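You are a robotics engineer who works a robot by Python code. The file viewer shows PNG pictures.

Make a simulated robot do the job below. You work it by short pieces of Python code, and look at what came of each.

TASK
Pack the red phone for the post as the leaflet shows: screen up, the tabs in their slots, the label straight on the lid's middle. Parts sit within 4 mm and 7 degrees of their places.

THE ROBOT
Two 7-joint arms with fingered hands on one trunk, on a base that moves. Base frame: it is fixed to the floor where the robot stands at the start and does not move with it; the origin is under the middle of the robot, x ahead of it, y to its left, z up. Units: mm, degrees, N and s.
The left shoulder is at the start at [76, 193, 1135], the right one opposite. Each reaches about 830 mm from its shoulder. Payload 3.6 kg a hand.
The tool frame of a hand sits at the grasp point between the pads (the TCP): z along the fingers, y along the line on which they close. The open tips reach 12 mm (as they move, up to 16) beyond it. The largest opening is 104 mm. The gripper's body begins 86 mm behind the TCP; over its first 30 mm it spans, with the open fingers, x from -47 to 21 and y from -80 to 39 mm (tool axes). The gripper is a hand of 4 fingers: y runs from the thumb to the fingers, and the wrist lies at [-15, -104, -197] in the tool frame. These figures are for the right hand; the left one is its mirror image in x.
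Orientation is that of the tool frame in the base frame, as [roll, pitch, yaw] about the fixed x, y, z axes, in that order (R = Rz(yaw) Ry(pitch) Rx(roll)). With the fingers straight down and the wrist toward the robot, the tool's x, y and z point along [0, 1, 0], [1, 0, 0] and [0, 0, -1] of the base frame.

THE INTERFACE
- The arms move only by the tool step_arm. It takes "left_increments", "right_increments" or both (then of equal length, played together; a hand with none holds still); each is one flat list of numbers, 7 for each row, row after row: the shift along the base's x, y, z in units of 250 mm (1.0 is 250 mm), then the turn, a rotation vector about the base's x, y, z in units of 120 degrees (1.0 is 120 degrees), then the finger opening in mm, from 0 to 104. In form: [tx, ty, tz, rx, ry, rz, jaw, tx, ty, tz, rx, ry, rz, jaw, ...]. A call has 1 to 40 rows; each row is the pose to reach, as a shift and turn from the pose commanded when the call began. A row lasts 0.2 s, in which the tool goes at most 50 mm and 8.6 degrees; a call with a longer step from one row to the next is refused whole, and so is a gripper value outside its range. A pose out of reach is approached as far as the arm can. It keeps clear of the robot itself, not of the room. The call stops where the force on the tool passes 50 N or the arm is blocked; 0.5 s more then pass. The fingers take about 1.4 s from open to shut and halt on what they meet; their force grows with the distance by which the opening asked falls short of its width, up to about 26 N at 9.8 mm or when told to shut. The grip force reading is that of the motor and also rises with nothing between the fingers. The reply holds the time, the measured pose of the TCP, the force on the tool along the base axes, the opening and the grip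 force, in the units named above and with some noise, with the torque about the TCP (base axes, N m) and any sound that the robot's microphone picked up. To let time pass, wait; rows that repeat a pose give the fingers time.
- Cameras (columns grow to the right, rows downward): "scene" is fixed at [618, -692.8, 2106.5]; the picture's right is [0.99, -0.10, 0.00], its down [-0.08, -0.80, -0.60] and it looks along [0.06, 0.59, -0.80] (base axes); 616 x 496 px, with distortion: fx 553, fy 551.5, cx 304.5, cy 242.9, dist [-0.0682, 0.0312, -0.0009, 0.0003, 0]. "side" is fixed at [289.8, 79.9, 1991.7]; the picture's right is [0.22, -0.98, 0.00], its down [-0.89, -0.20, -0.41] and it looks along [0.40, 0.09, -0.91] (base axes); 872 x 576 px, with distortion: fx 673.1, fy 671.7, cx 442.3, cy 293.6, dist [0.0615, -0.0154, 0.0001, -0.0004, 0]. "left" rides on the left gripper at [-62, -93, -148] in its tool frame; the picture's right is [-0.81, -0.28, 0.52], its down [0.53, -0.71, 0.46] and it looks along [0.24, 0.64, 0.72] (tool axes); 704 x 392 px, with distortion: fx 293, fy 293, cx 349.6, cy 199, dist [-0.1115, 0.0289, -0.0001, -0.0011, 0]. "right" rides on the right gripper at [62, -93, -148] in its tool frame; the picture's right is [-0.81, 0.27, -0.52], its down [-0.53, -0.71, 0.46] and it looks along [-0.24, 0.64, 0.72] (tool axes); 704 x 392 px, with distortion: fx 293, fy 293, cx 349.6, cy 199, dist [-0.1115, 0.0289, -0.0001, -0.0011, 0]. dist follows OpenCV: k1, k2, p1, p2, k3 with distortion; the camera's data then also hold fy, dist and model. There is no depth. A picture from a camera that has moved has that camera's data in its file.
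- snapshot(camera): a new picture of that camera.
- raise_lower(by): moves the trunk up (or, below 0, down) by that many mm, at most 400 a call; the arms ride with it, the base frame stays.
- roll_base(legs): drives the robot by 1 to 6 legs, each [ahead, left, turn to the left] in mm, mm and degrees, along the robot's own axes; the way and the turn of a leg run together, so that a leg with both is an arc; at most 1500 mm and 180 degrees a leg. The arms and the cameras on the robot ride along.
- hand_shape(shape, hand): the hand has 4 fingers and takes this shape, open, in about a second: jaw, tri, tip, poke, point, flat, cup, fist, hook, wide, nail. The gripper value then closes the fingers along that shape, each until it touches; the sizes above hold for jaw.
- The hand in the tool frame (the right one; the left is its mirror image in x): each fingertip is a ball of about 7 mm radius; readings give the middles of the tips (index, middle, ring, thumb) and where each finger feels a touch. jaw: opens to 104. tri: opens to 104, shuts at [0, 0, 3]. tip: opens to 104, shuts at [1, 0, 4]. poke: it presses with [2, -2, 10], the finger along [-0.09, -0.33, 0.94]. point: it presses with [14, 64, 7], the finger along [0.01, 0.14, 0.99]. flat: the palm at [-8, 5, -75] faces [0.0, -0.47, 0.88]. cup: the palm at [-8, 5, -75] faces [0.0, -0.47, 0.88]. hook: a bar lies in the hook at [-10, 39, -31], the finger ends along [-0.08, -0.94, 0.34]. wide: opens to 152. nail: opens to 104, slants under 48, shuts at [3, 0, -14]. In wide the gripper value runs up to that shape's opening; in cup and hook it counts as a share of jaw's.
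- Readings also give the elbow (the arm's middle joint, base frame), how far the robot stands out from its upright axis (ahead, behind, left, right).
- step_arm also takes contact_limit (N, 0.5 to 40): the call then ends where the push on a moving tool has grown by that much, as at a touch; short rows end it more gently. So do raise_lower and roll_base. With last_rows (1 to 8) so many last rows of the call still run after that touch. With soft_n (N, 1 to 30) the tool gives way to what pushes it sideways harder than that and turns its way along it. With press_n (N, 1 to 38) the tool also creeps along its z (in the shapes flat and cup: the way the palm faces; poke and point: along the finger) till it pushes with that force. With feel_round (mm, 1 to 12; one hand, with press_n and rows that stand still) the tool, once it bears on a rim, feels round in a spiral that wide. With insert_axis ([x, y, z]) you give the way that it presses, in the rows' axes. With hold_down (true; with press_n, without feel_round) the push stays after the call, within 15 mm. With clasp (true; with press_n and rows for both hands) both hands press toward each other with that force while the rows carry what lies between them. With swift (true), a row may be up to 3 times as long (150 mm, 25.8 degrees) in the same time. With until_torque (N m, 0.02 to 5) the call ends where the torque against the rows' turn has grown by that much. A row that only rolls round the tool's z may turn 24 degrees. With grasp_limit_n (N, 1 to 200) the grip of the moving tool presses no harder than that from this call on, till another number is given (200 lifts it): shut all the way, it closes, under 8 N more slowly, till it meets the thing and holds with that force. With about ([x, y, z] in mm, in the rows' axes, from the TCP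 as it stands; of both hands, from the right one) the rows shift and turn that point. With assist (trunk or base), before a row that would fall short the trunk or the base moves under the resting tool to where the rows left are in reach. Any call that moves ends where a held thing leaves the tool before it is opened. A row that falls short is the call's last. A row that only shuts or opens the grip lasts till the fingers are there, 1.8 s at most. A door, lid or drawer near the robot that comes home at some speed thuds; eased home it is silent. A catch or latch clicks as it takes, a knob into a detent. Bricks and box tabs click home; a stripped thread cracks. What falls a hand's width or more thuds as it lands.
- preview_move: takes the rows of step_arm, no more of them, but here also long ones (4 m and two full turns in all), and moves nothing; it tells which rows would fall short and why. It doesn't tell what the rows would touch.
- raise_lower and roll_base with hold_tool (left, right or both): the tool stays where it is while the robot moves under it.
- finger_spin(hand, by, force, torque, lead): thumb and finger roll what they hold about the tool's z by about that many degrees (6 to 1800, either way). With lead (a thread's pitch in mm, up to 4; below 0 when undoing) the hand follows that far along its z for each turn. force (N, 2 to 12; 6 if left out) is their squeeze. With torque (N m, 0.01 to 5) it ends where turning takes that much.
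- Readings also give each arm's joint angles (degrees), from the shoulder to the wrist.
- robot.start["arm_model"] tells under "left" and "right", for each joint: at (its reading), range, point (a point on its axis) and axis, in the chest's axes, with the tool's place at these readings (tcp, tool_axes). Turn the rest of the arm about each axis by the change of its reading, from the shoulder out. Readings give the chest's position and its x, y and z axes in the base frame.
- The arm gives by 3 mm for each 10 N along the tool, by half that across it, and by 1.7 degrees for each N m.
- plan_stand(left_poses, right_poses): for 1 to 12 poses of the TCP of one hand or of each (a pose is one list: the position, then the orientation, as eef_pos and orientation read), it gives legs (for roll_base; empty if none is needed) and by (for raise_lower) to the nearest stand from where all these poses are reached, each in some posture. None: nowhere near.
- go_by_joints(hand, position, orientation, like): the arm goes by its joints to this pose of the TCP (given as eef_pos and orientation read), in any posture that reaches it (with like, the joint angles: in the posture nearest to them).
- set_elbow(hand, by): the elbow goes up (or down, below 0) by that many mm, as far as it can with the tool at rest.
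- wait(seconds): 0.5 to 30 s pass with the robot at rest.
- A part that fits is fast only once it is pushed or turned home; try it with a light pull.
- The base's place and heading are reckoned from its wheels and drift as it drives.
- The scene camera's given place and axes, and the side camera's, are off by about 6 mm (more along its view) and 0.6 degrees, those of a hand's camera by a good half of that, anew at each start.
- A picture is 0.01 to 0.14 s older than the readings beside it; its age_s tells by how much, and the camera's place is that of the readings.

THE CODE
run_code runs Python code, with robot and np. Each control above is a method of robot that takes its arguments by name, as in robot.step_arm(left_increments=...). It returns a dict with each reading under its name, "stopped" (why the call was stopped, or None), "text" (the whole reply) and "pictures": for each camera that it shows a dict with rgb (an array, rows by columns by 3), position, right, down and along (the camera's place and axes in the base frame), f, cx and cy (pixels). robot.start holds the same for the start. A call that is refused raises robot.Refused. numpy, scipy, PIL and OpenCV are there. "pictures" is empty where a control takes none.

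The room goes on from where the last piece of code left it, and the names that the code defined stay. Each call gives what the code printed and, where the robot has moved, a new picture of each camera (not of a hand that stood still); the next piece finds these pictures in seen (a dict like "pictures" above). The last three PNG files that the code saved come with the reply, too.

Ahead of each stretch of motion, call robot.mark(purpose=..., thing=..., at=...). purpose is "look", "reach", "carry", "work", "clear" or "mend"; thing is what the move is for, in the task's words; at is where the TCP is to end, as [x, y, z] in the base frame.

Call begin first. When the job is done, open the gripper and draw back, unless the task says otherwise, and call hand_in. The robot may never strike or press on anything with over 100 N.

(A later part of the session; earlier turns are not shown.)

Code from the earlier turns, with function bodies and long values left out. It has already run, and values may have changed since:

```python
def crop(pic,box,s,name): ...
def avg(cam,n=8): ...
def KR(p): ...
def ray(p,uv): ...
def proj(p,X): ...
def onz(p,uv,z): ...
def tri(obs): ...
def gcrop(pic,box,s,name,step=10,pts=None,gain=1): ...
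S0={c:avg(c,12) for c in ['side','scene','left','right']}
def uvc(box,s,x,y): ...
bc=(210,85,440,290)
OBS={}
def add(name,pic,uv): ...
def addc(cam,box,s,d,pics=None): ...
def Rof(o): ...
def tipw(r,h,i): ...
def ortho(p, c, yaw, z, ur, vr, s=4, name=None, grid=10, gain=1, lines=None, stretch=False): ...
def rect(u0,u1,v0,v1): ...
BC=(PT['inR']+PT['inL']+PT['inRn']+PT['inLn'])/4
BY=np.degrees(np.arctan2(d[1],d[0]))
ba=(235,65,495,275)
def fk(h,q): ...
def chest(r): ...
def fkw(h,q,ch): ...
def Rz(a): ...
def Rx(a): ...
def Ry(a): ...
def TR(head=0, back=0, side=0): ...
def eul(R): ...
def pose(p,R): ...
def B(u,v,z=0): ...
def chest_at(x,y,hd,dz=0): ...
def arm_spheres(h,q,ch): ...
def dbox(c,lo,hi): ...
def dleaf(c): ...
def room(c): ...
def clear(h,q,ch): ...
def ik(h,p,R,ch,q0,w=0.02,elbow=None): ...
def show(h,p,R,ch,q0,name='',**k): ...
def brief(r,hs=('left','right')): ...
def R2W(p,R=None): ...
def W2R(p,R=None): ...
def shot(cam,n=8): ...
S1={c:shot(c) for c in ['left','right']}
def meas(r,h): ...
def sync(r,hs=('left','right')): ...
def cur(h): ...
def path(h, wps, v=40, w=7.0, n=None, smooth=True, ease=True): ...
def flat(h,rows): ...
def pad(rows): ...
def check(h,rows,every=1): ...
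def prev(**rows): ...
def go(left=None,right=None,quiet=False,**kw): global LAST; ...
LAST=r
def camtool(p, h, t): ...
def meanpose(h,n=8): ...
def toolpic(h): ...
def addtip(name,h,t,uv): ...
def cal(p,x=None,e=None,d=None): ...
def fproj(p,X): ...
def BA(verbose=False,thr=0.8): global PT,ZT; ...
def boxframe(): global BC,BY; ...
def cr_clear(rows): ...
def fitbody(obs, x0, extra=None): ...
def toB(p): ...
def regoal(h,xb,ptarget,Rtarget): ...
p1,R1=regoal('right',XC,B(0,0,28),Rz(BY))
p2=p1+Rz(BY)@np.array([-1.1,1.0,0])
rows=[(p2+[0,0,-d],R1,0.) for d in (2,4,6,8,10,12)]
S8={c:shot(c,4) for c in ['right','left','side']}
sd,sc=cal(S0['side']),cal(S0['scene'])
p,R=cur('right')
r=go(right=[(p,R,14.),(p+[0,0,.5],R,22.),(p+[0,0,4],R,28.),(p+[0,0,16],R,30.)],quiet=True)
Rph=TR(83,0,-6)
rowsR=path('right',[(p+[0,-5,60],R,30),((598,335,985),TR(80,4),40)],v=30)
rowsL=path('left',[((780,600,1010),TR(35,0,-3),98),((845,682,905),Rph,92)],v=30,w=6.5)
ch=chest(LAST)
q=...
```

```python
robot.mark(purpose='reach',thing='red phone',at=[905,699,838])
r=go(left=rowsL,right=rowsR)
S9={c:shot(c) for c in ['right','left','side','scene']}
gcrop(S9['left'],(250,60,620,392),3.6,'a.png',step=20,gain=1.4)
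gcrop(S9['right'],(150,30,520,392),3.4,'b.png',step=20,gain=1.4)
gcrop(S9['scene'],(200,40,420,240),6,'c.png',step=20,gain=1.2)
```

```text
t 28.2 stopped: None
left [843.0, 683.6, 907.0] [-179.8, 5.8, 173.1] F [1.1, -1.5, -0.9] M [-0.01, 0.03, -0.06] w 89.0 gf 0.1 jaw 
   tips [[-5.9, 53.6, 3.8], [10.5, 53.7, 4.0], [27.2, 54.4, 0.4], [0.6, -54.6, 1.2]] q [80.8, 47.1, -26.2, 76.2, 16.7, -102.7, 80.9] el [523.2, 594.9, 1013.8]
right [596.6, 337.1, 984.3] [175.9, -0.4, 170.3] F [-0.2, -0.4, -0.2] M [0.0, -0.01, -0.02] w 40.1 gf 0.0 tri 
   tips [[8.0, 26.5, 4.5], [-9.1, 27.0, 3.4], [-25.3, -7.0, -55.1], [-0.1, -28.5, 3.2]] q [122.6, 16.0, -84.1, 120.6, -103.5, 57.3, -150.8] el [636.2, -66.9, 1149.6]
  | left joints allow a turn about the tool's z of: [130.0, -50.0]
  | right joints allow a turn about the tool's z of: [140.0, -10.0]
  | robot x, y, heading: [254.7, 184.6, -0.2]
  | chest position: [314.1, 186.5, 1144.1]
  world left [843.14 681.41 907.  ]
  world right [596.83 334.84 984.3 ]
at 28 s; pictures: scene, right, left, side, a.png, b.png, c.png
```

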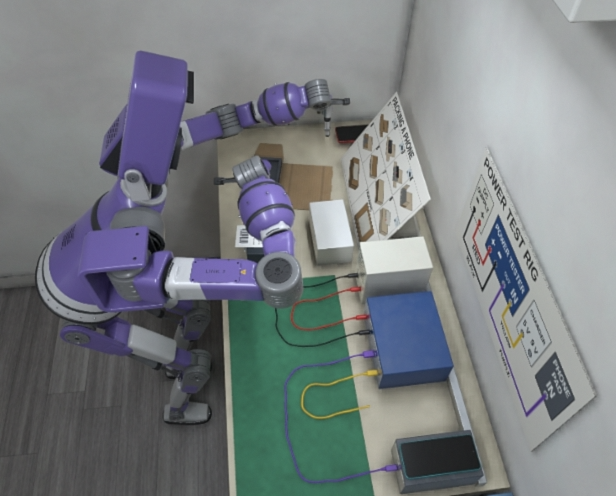

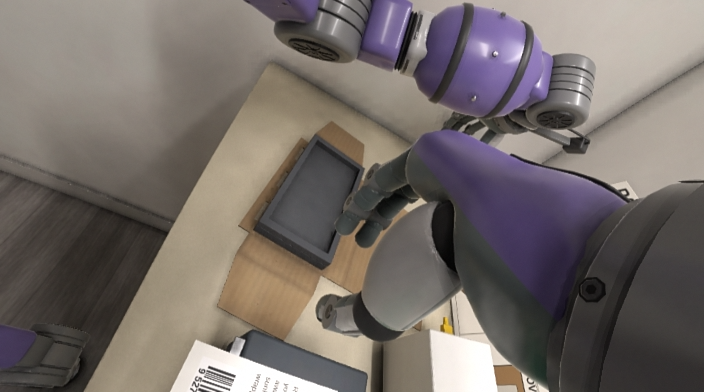

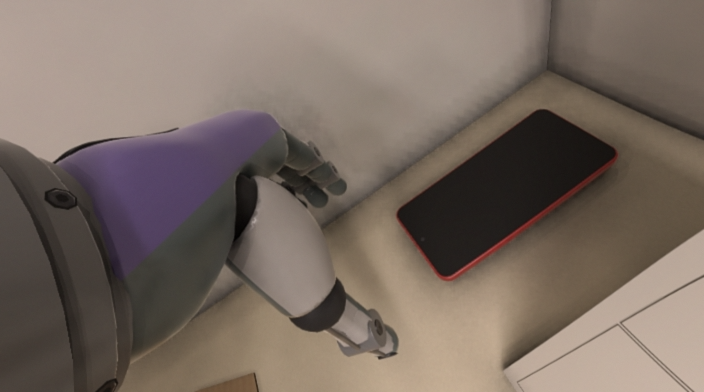

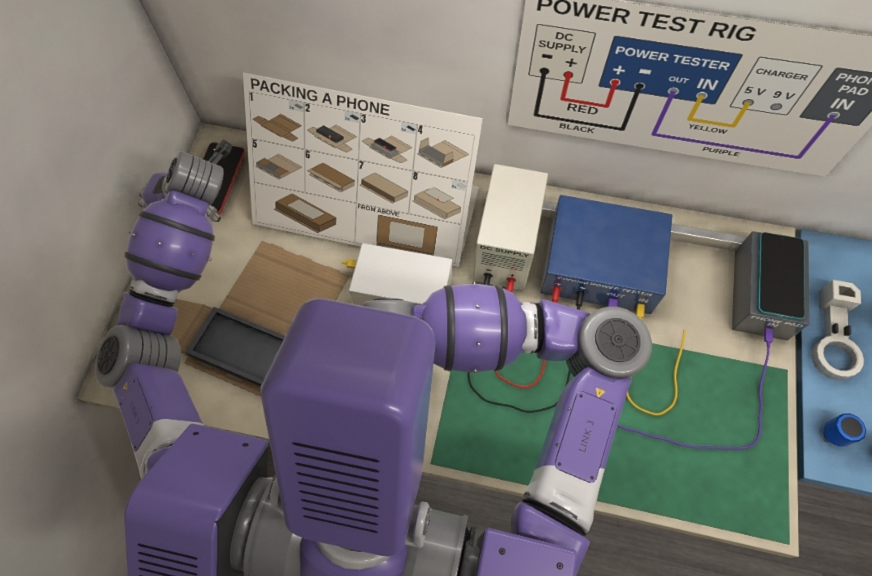

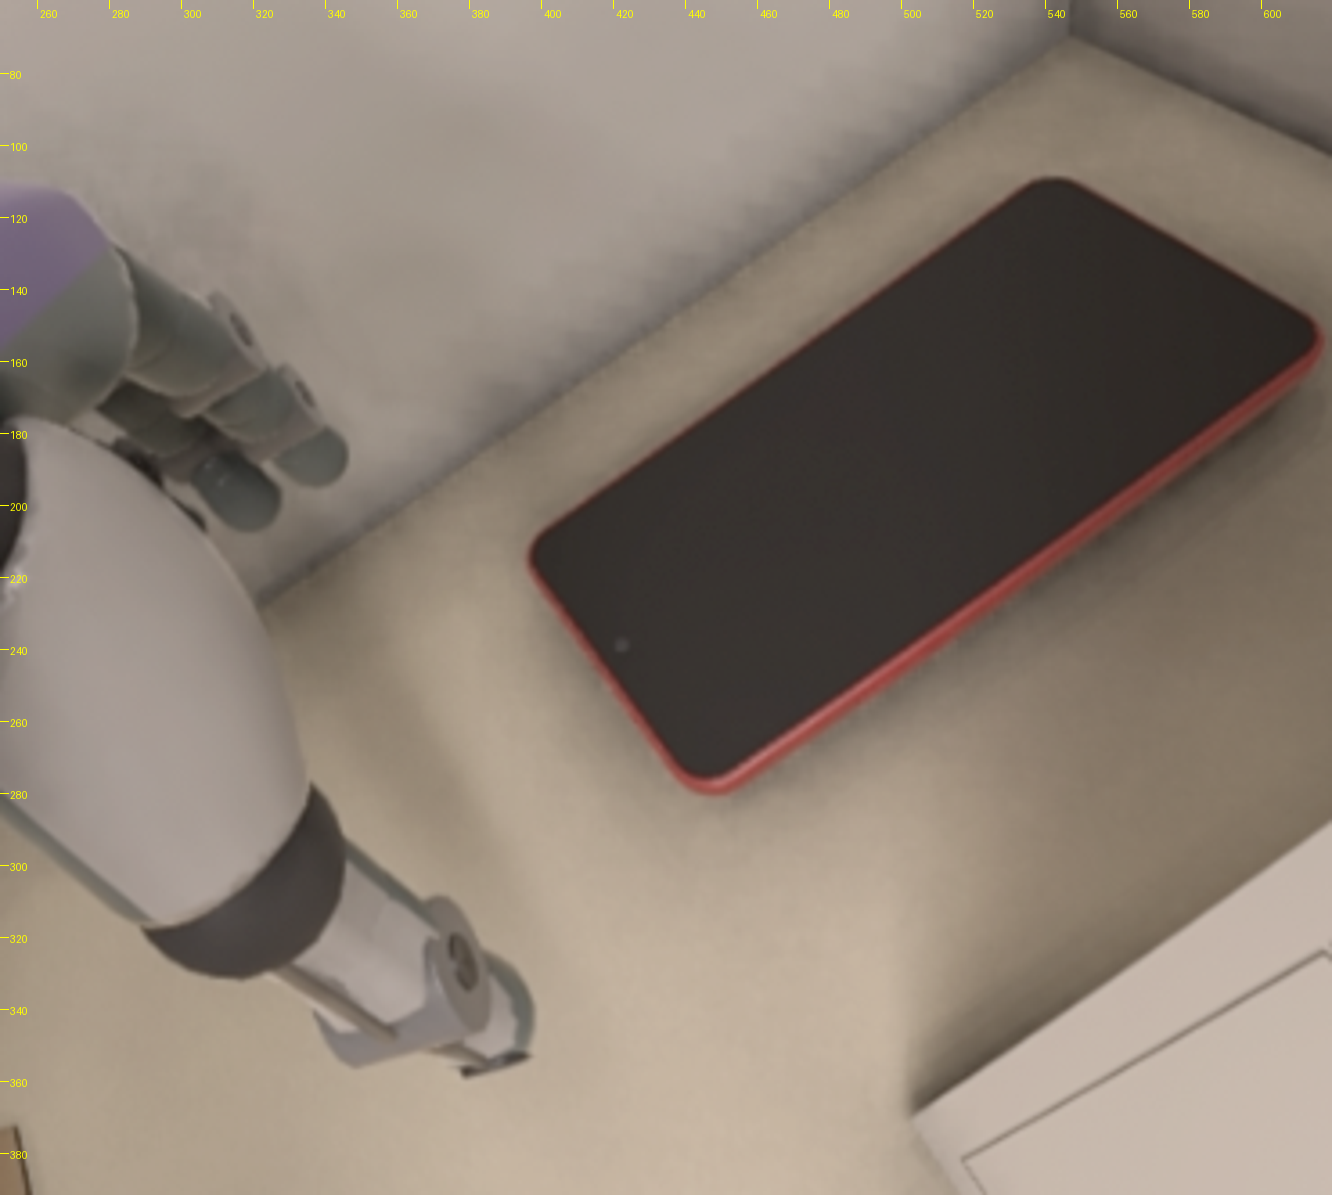

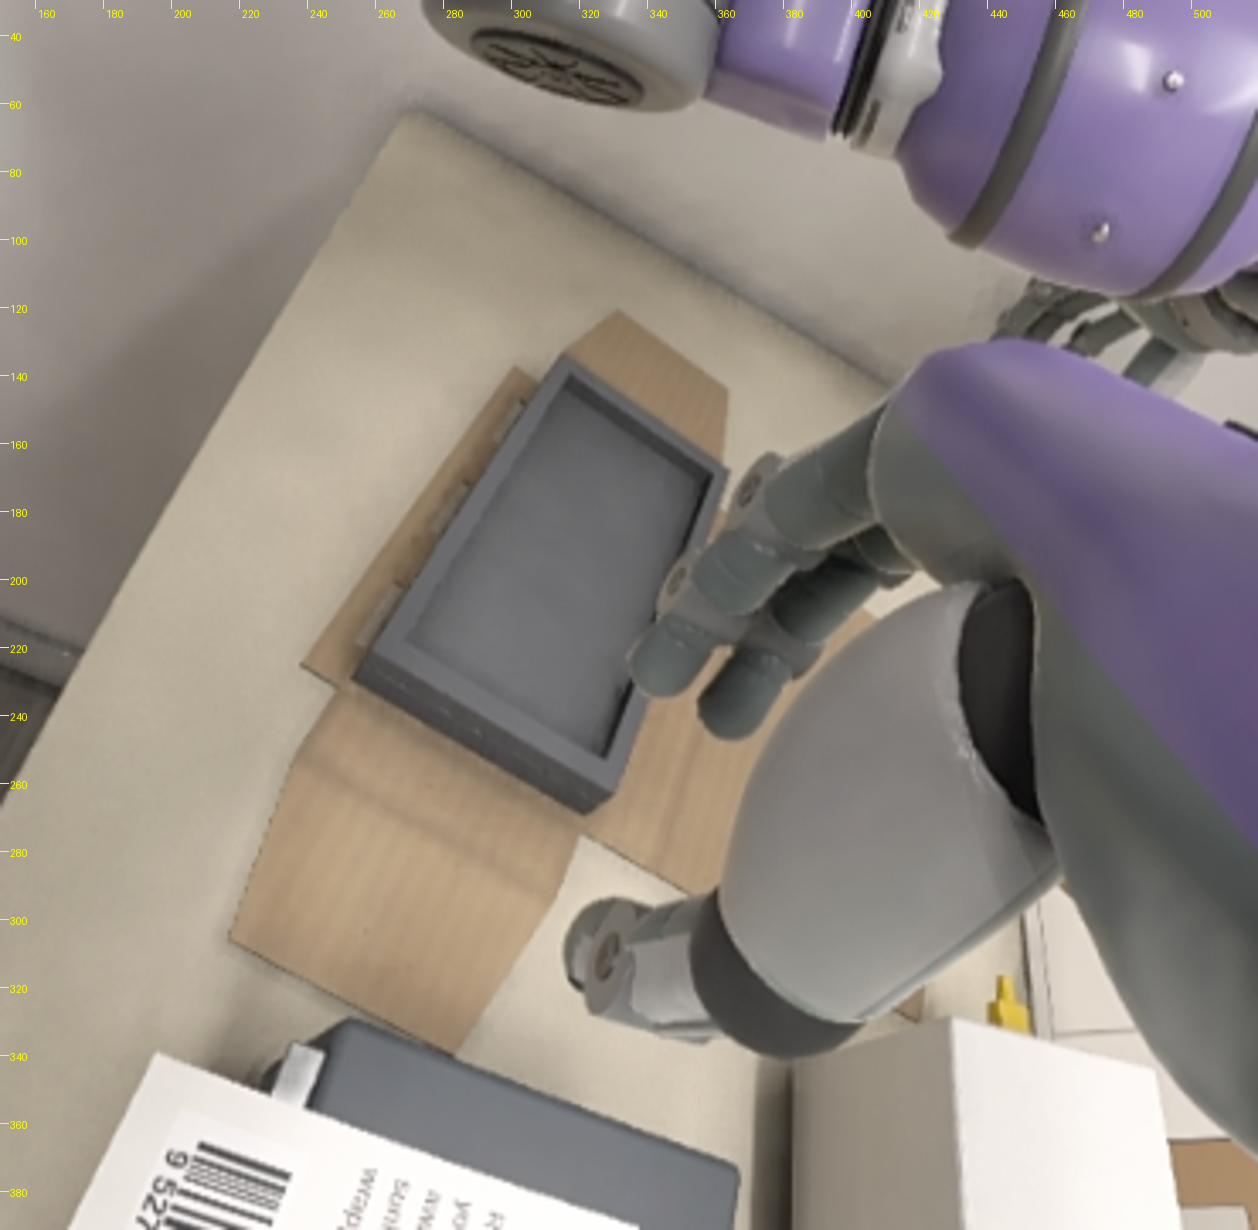

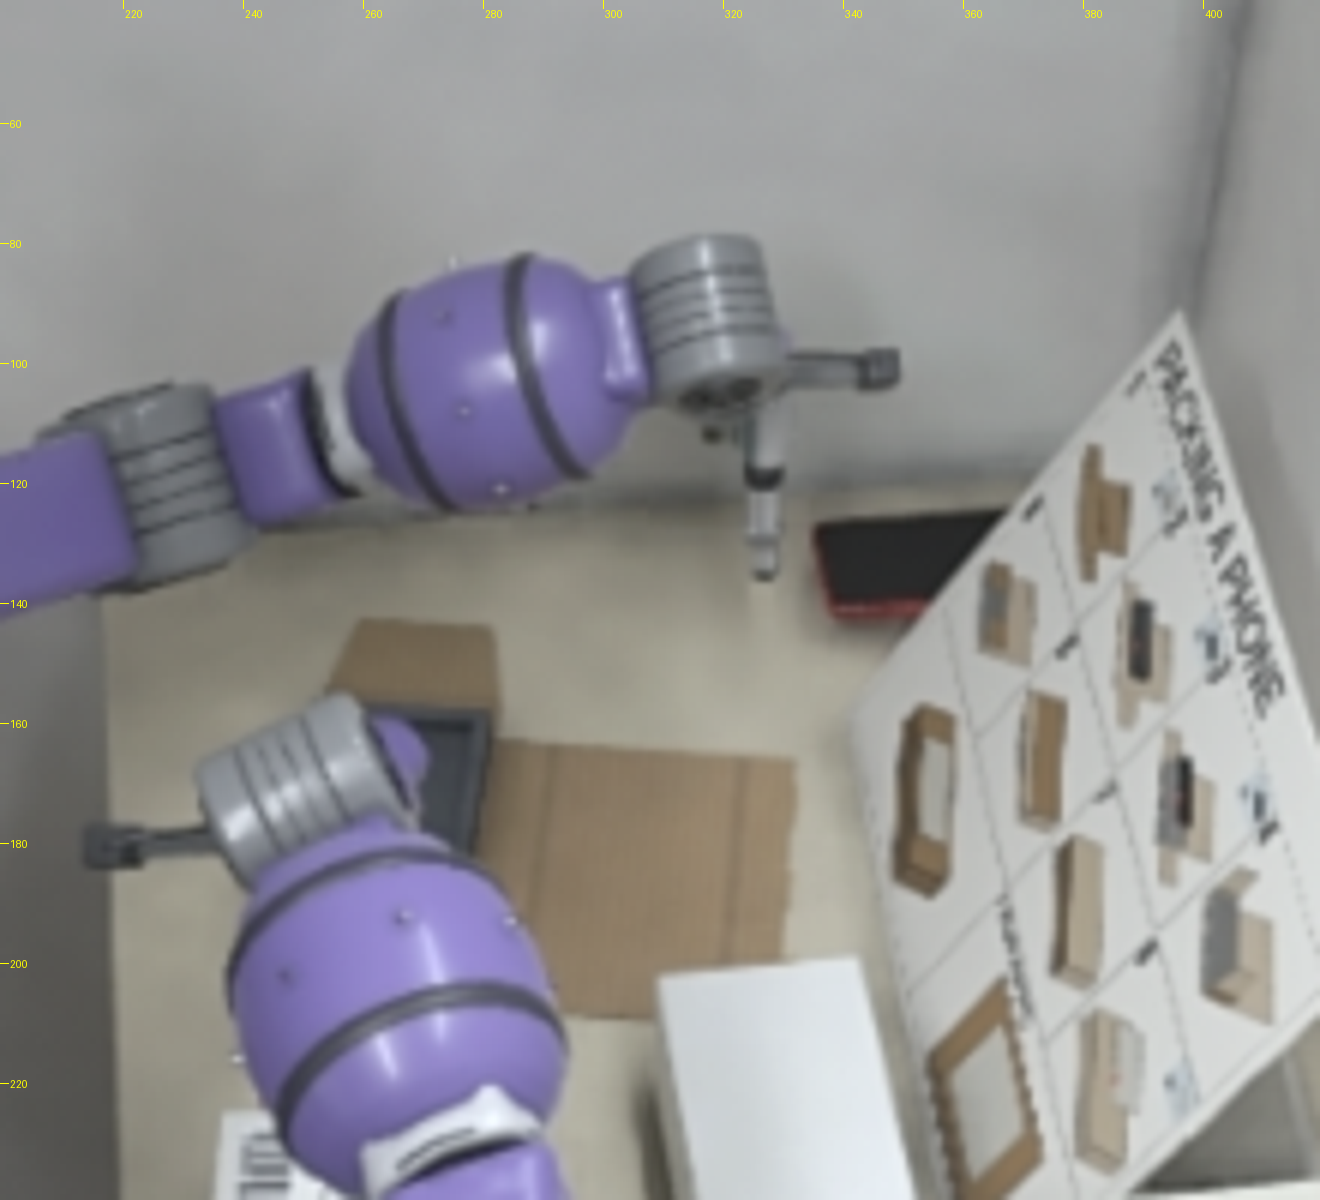

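```python
bl9=(250,60,620,392)
addc('left',bl9,3.6,{'dot':(622,645),'leaf_bl':(908,1117),'box_fl':(16,1127),'tab_fl':(1071,37)},S9)
addc('side',(160,100,300,240),8,{'dot':(335,856),'tab_fl':(331,181)})
add('dot',S1['right'],proj(cal(S1['right']),np.array([895.6,706.6,830])))
addc('right',(150,30,520,392),3.4,{'box_nr':(300,664),'inRn':(335,687),'inR':(580,833),'box_nl':(516,366),'flapR_n':(229,939),'flapL_n':(618,309),'flapL_f':(728,391),'lab_nl':(157,1052),'tab_nl':(412,107)},S9)
addtip('t7','left',LAST['left_fingertips'][0],uvc(bl9,3.6,317,455)); addtip('t8','left',LAST['left_fingertips'][1],uvc(bl9,3.6,250,500))
BA(); boxframe()
for k in ['dot','leaf_bl','tab_fl','tab_nl']: print(k,PT[k])
z=PT['dot'][2]
_=ortho(S9['left'],(0,0),0,z,(840,1080),(600,800),5,'a.png',grid=10,gain=1.5)
_=ortho(S0['side'],(0,0),0,z,(840,1080),(600,800),5,'b.png',grid=10,gain=1.5)
_=ortho(S9['right'],BC,BY,ZT+24,(-80,70),(-130,130),5,'c.png',grid=10,gain=1.4,lines=[rect(-47.5,47.5,-93,93),rect(-40,40,-83,83)])
```

```text
{'side': array([ 1.64,  0.78,  0.55, -0.55, -0.07,  0.15]), 'scene': array([ 1.14,  0.52, -1.64, -0.09, -0.33,  0.06]), 'left': array([ 0.59,  2.33,  7.88,  0.49, -0.21, -0.15]), 'right': array([ 2.73, -4.77,  5.75, -0.16,  0.19, -0.09])} {0: array([0., 0., 0.]), 1: array([ 0.83, -1.64, -0.01])} ZT 818.5066853486118
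[[ 0.38  0.36  0.53  0.03 -0.05  0.03]
 [ 0.52 -0.6  -1.03 -0.06 -0.04 -0.04]
 [-0.99 -0.03  0.83 -0.04  0.08 -0.05]
 [ 0.17  0.39  0.18  0.01  0.07  0.03]
 [ 0.42 -0.54  0.55  0.02 -0.05  0.04]
 [-0.44  0.49 -1.78  0.07 -0.01  0.02]
 [-0.94  0.4   0.19  0.02  0.   -0.07]
 [-0.02  0.17  0.19 -0.    0.03  0.03]]
white_nl [750.  349.1 899.7] [('si', 0.1, 0.2), ('sc', -0.1, -0.0), ('le', -1.2, 0.1), ('ri', 0.1, -0.2), ('le', -0.1, -0.0), ('ri', 0.3, 0.8)]
white_fl [848.4 351.5 900.7] [('si', 0.3, -0.2), ('sc', 0.2, -0.2), ('le', -0.5, 0.9), ('ri', -0.1, 0.0), ('le', 0.2, -0.2), ('ri', 0.0, 0.1)]
box_fl [859.4 598.3 793.1] [('si', -10.6, -0.2), ('sc', 0.8, -1.2), ('le', -10.8, 11.5), ('ri', -11.2, -0.3), ('le', 221.0, 3.8)]
leaf_bl [878.3 592.3 829.6] [('le', 1.4, -0.7), ('ri', -0.2, -0.1), ('si', 0.9, -0.5), ('le', -0.4, -0.2)]
tab_nl [477.6 773.7 818.1] [('ri', 0.7, -0.1), ('si', -0.1, -0.0), ('ri', -1.4, 0.3)]
dot [884.9 691.9 845. ] [('le', -0.5, -0.5), ('si', 1.3, 1.0), ('ri', 0.6, -0.1)]
[624.44 512.84 818.76] -7.671776543895765
dot [884.88 691.89 845.02]
leaf_bl [878.29 592.3  829.57]
tab_fl [1117.21  800.41  793.67]
tab_nl [477.55 773.67 818.05]
at 28 s; pictures: a.png, b.png, c.png
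```

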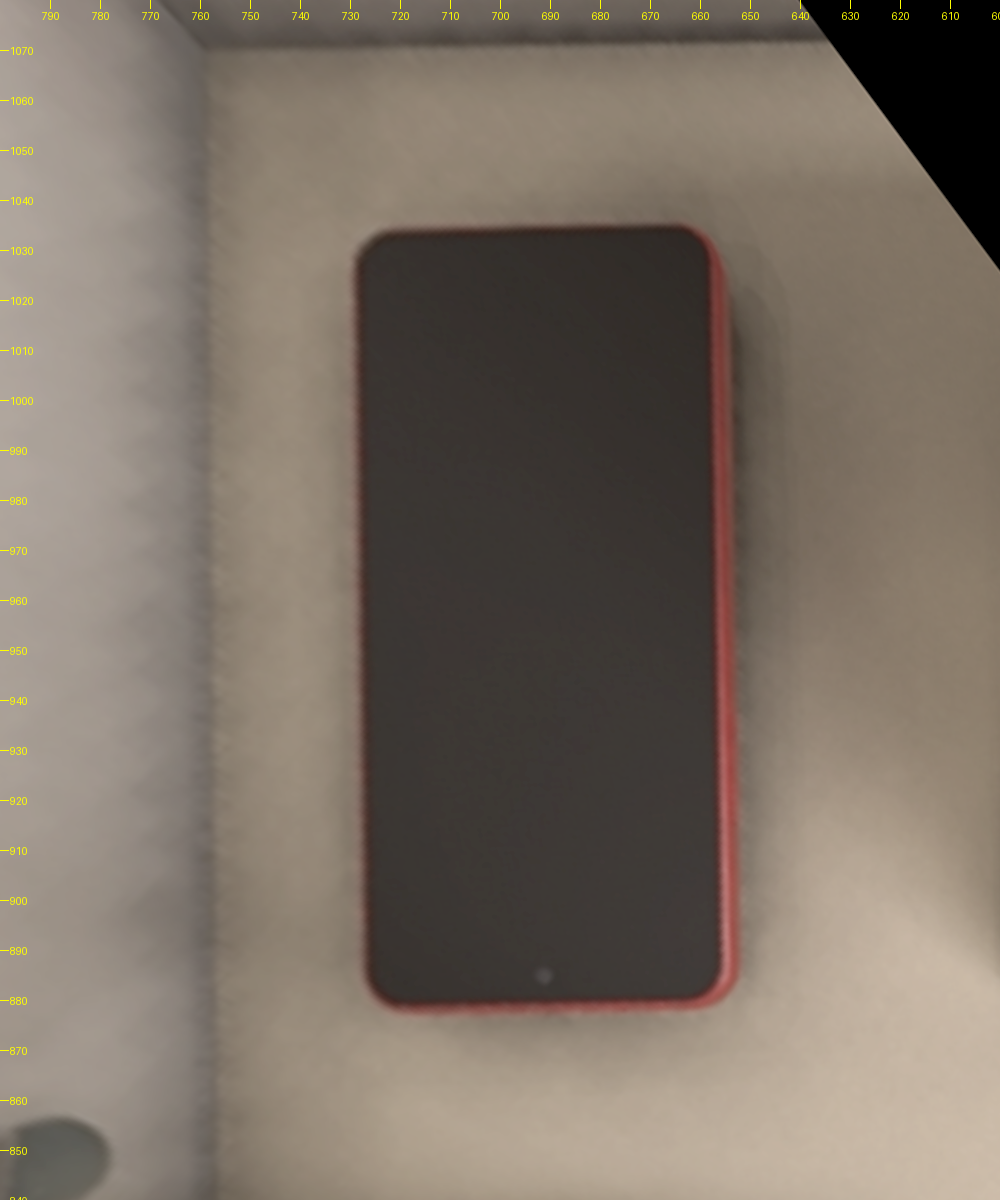

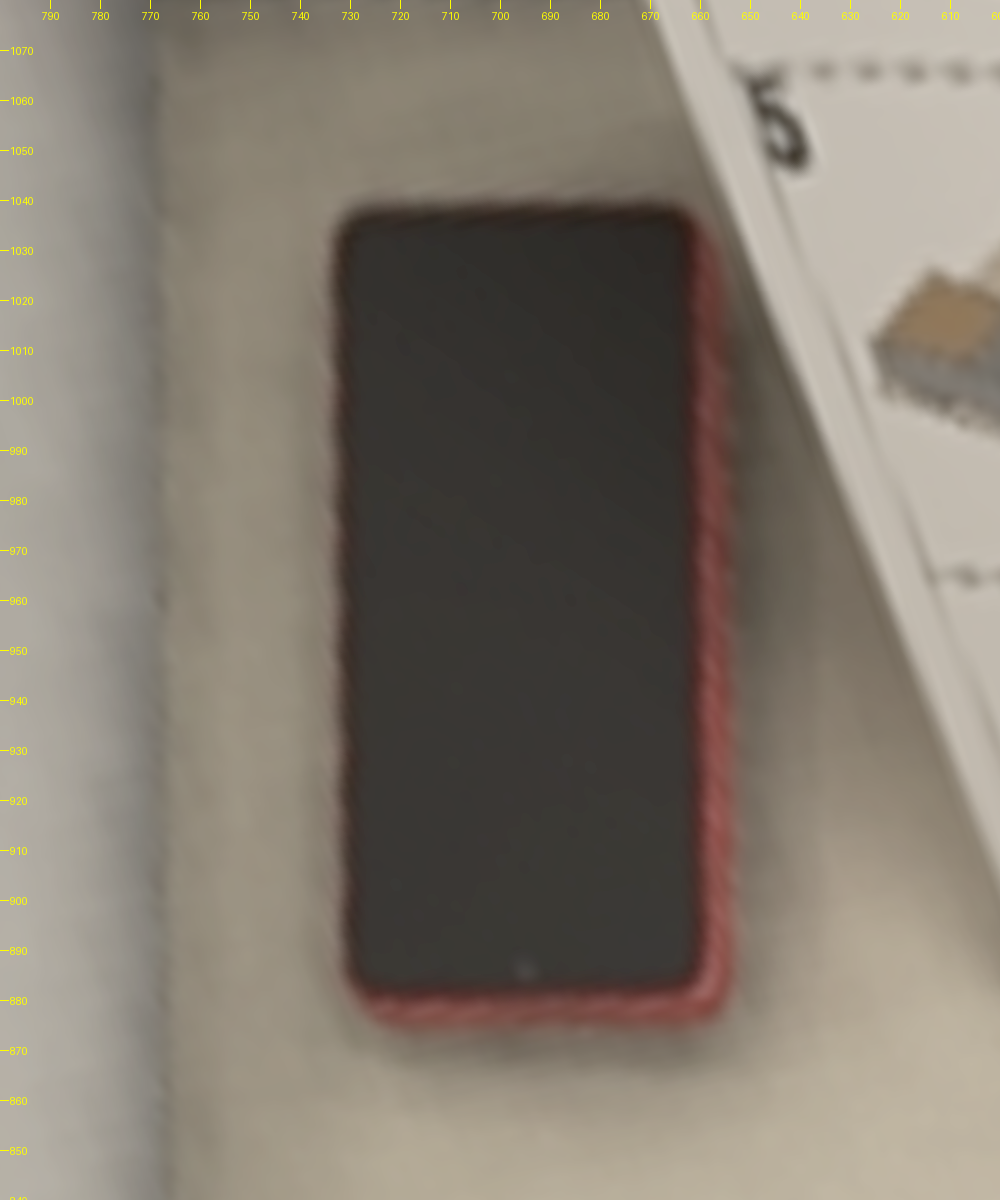

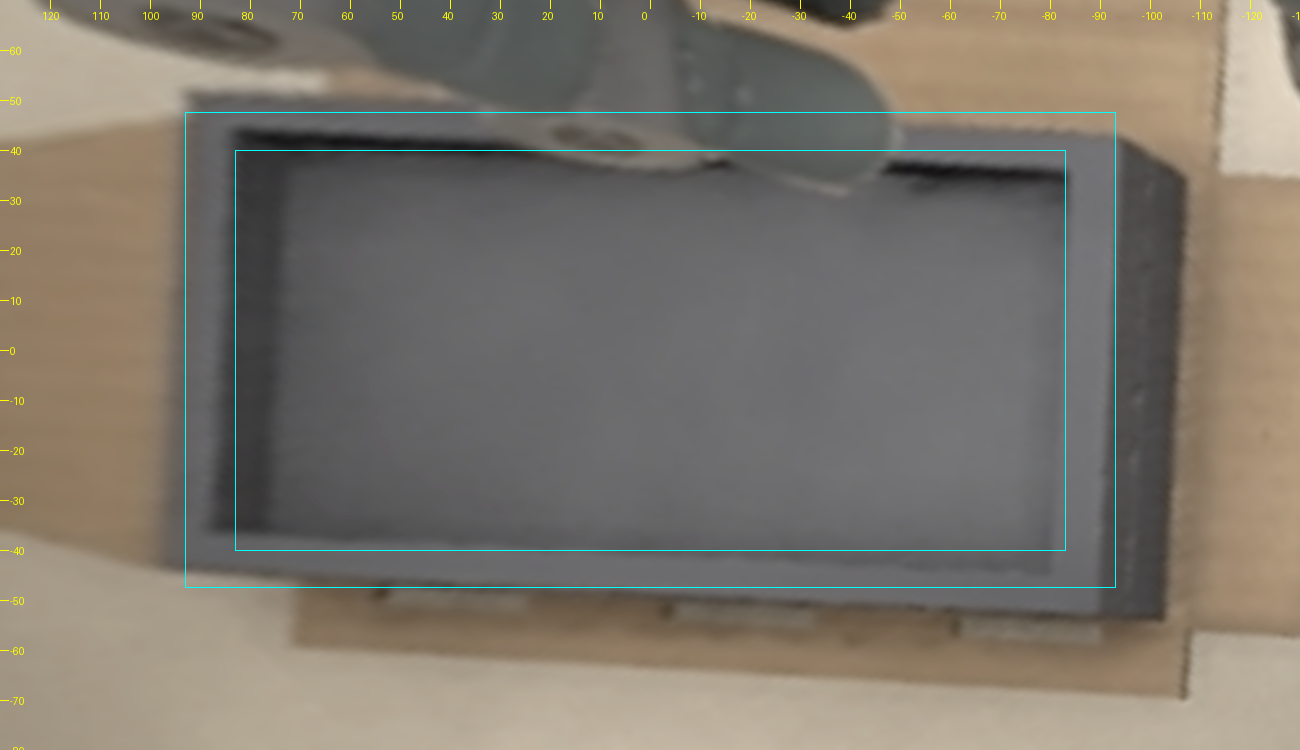

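```python
o=OBS['box_fl'].pop(); OBS['flapL_f'].append(o); del OBS['tab_fl']
BA(); boxframe()
for k in ['dot','leaf_bl','tab_nl']: print(k,PT[k])
z=PT['dot'][2]
_=ortho(S9['left'],(0,0),0,z,(840,1080),(600,800),4,'a.png',grid=10,gain=1.5)
_=ortho(S0['side'],(0,0),0,z,(840,1080),(600,800),4,'b.png',grid=10,gain=1.5)
_=ortho(S9['right'],BC,BY,ZT+24,(-80,70),(-130,130),4,'c.png',grid=10,gain=1.4,lines=[rect(-47.5,47.5,-93,93),rect(-40,40,-83,83)])
```

```text
{'side': array([-0.29,  2.13,  2.6 , -0.55, -0.17,  0.14]), 'scene': array([ 0.96, -2.4 ,  1.92,  0.  , -0.25, -0.03]), 'left': array([ 0.49,  2.67,  7.32,  0.34, -0.32, -0.12]), 'right': array([ 2.37, -5.23,  4.12, -0.08,  0.11, -0.05])} {0: array([0., 0., 0.]), 1: array([ 0.12, -1.61, -0.03])} ZT 821.7608412831399
[[ 0.54  0.35  0.17  0.05 -0.04  0.02]
 [ 0.56 -0.86 -0.67 -0.07 -0.03 -0.08]
 [-0.11 -0.01  0.28 -0.02  0.01 -0.  ]
 [ 0.45  0.65  0.68  0.04  0.03  0.08]
 [ 0.23 -0.68  0.56  0.02 -0.03  0.04]
 [-0.89  0.33 -0.23  0.01  0.   -0.06]
 [-0.07 -0.56 -0.29 -0.02  0.   -0.02]
 [-0.11  0.02 -0.15 -0.02  0.04  0.02]]
white_nl [747.5 347.4 901.9] [('si', 0.1, 0.3), ('sc', -0.1, -0.1), ('le', -1.2, 0.2), ('ri', 0.1, -0.1), ('le', -0.1, -0.1), ('ri', 0.4, 0.7)]
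white_fl [845.5 349.7 902.9] [('si', 0.3, -0.1), ('sc', 0.1, -0.2), ('le', -0.5, 1.1), ('ri', -0.1, 0.1), ('le', 0.2, -0.2), ('ri', 0.1, 0.1)]
tab_nl [476.9 770.2 820. ] [('ri', 0.6, -0.1), ('si', -0.1, -0.1), ('ri', -1.5, 0.3)]
[622.52 510.06 821.87] -11.000971386260176
dot [886.06 694.57 840.83]
leaf_bl [879.04 593.45 825.76]
tab_nl [476.85 770.17 820.03]
at 28 s; pictures: a.png, b.png, c.png
```

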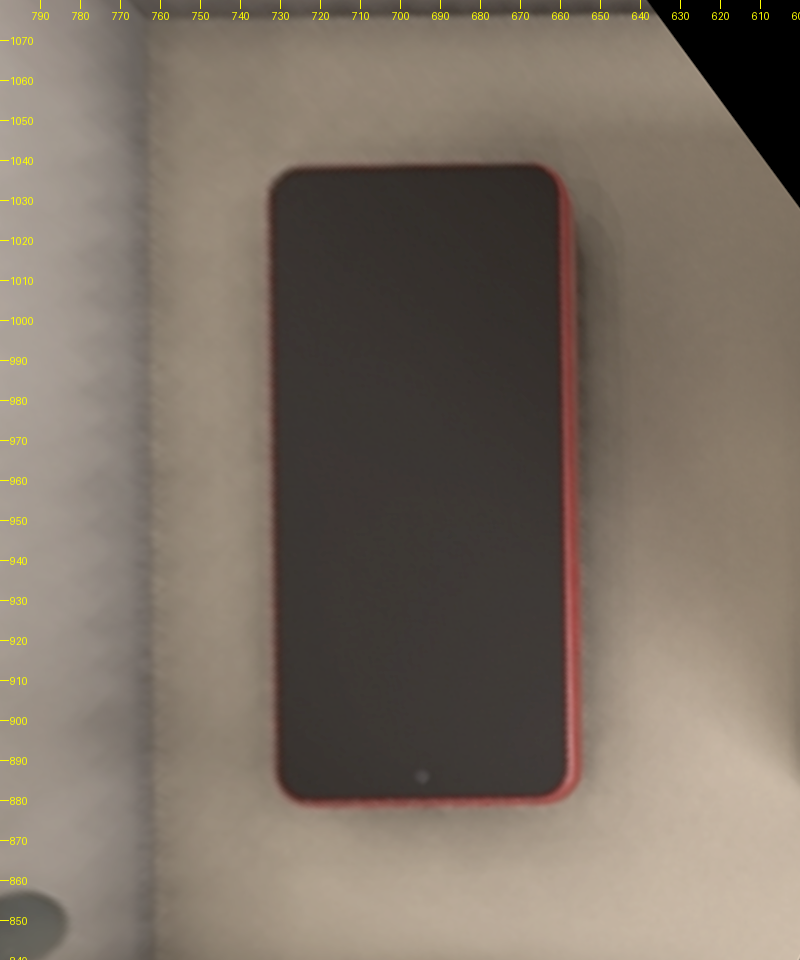

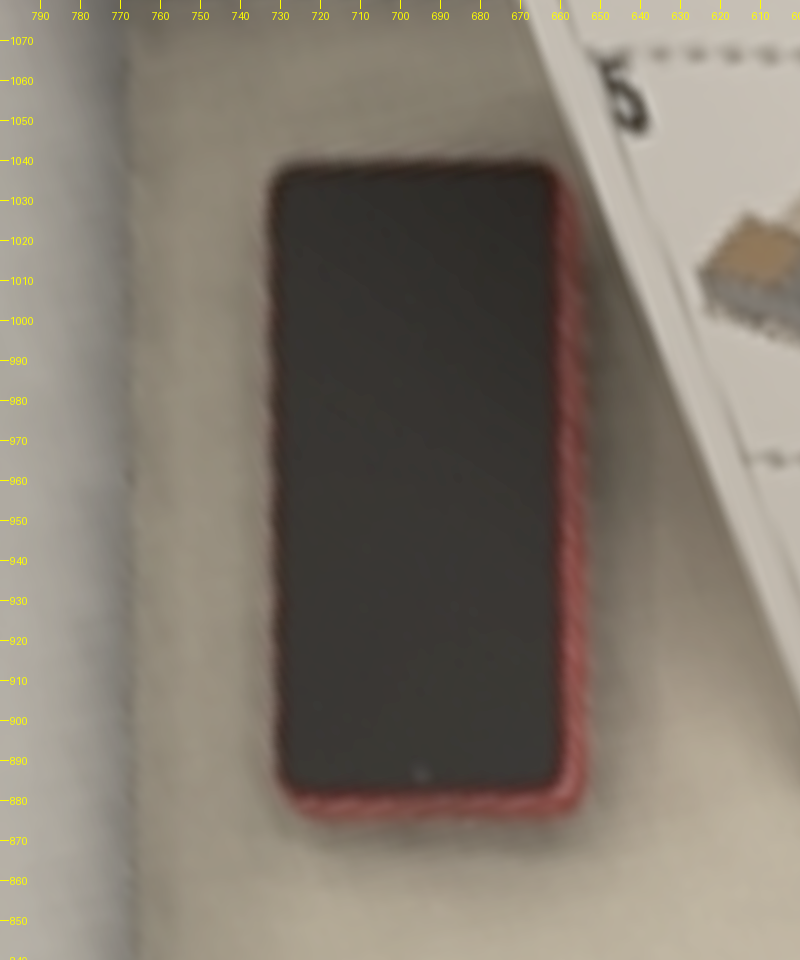

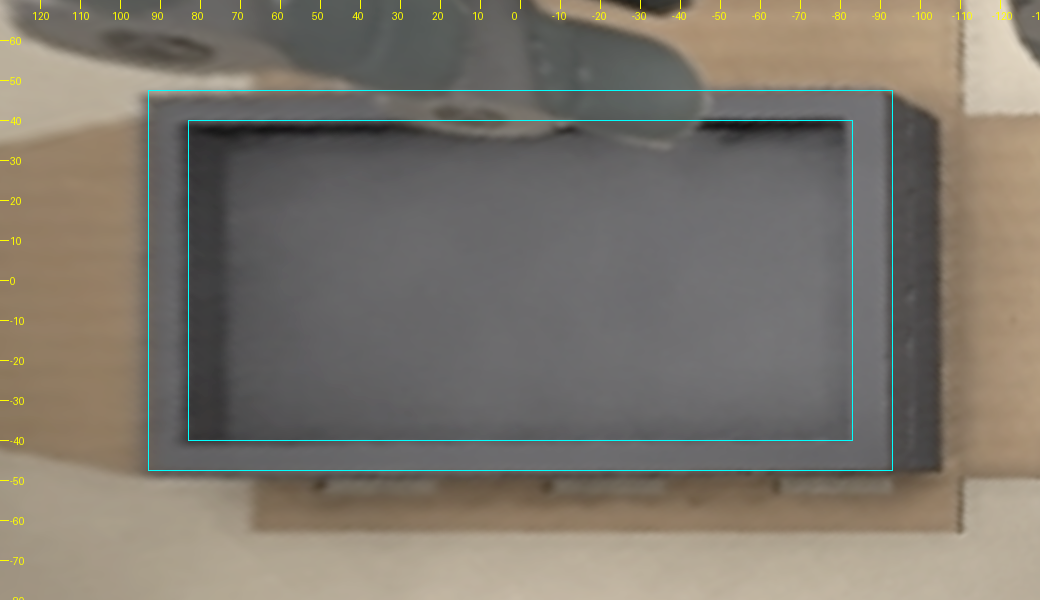

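```python
def dleaf(c):
    o=np.array([877,171,822.]);e=np.array([152.5,0,264.]);L=np.linalg.norm(e);e/=L
    r=c-o; a=np.clip(r@e,0,L); b=np.clip(r[1],0,422)
    return np.linalg.norm(r-a*e-[0,b,0])
# where is the camera's body?
pl,Rl_=meas(LAST,'left'); print(proj(cal(S9['scene']),pl+Rl_@np.array([-65,-101,-157.])),proj(cal(S9['scene']),pl+Rl_@np.array([-62,-93,-148.])),uvc((200,40,420,240),6,878,368))
tips75=np.array([[-5.9,44.5,3.8],[10.5,44.5,4],[27.2,45.5,.4],[.5,-45,1.4]])
for hd,bk,sd_,xg in [(84,2.5,-15,945),(84,2.5,-17,950),(82,2.5,-15,945),(84,2.5,-15,940)]:
    R=TR(hd,bk,sd_); p=np.array([xg,695,841.3])
    print(hd,bk,sd_,xg,(p+tips75@R.T).round(1).tolist())
    show('left',p,R,chest(LAST),LAST['left_joint angles'])
    rows=path('left',[((xg-22,695,880),R,90),(p,R,90)],v=25)
    print(robot.preview_move(left_increments=flat('left',rows))['text'].split('\n')[0])
```

```text
[345.84 101.94] [344.85 102.71] [345.83 100.83]
84 2.5 -15 945 [[955.8, 738.7, 841.0], [940.1, 740.4, 836.6], [923.2, 743.0, 835.8], [940.7, 650.3, 837.9]]
 left err 0.0 [ 93.  32. -33.  37.   7. -72.  86.] elbow [ 586.  530. 1028.] [(1, 'cam', 'leaf'), (38, 'h1', 'leaf'), (39, 'h2', 'leaf')]
every row is in reach
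84 2.5 -17 950 [[960.8, 738.7, 841.3], [945.3, 740.4, 836.3], [928.4, 743.0, 834.9], [945.8, 650.3, 837.9]]
 left err 0.0 [ 92.  32. -32.  38.   7. -71.  88.] elbow [ 585.  531. 1026.] [(2, 'cam', 'leaf'), (37, 'h1', 'leaf'), (38, 'h2', 'leaf')]
every row is in reach
82 2.5 -15 945 [[957.3, 738.3, 841.0], [941.7, 740.5, 836.6], [924.9, 743.7, 835.8], [939.1, 650.5, 837.9]]
 left err 0.0 [ 92.  33. -32.  39.   8. -72.  85.] elbow [ 582.  534. 1025.] [(4, 'cam', 'leaf'), (41, 'h1', 'leaf'), (41, 'h2', 'leaf')]
every row is in reach
84 2.5 -15 940 [[950.8, 738.7, 841.0], [935.1, 740.4, 836.6], [918.2, 743.0, 835.8], [935.7, 650.3, 837.9]]
 left err 0.0 [ 91.  33. -32.  41.   7. -74.  87.] elbow [ 580.  536. 1022.] [(5, 'cam', 'leaf'), (42, 'h1', 'leaf'), (42, 'h2', 'leaf')]
every row is in reach
at 28 s; pictures: scene, side
```

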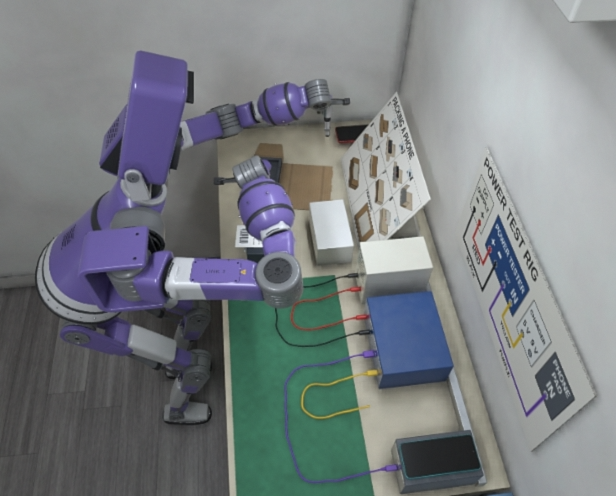

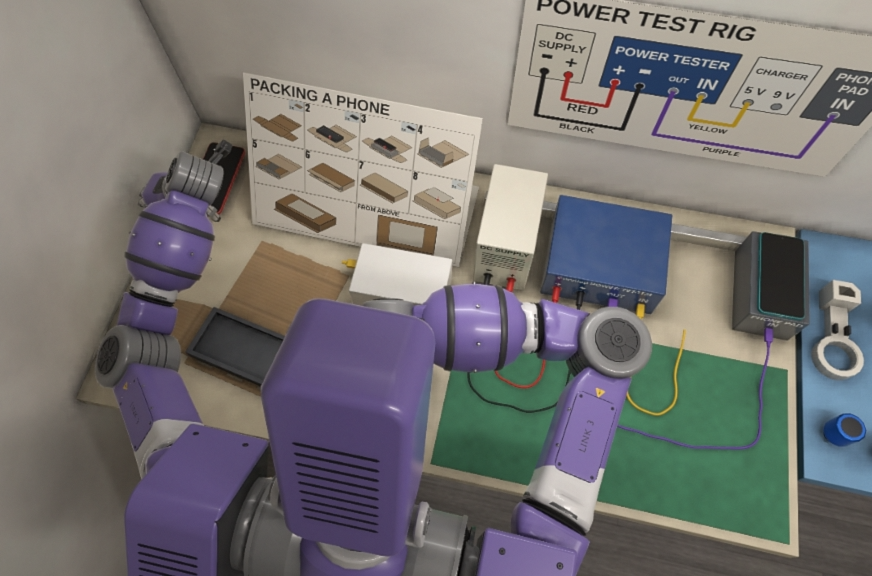

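```python
Rph=TR(83,2.5,-16); PPH=np.array([941,694.5,839.8])
robot.mark(purpose='reach',thing='red phone',at=[941,696,840])
rows=path('left',[((915,694,885),Rph,90),((935,694.5,862),Rph,90)],v=22,w=5)
check('left',rows)
r=go(left=rows)
SA={c:shot(c,4) for c in ['left','scene']}
tp=np.array([R2W(tipw(r,'left',i)) for i in range(4)]); print(tp)
gcrop(SA['left'],(250,100,620,392),3.6,'a.png',step=20,gain=1.4,pts=proj(cal(SA['left']),tp*[1,1,0]+[0,0,841]))
gcrop(SA['scene'],(300,70,420,170),10,'b.png',step=20,gain=1.2)
_=ortho(SA['left'],(0,0),0,841,(840,1080),(600,800),4,'c.png',grid=10,gain=1.5,lines=[rect(880,1040,657.5,732.5)])
```

```text
left rows 6 min clearance (24, 'cam', 'leaf') max ik err 0.0 end q [ 89.  36. -30.  49.   8. -78.  86.] elbow [ 569.  549. 1018.]
t 29.8 stopped: None
left [933.2, 696.2, 861.9] [177.7, 15.9, 172.9] F [-0.1, -0.4, 1.0] M [-0.01, 0.03, -0.04] w 86.6 gf 0.1 jaw 
   tips [[-5.9, 51.3, 3.9], [10.5, 53.7, 4.0], [26.8, 53.4, -0.5], [0.0, -52.4, 2.5]] q [88.7, 36.4, -30.5, 49.2, 8.9, -77.8, 85.4] el [567.9, 550.0, 1022.5]
  | left joints allow a turn about the tool's z of: [100.0, -20.0]
  | robot x, y, heading: [254.7, 184.6, -0.2]
  | chest position: [313.9, 186.6, 1144.7]
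  world left [933.62 694.19 861.9 ]
[[946.14 744.44 861.75]
 [930.78 748.78 857.25]
 [913.95 750.41 857.1 ]
 [928.38 642.18 857.48]]
at 30 s; pictures: scene, left, side, a.png, b.png, c.png
```

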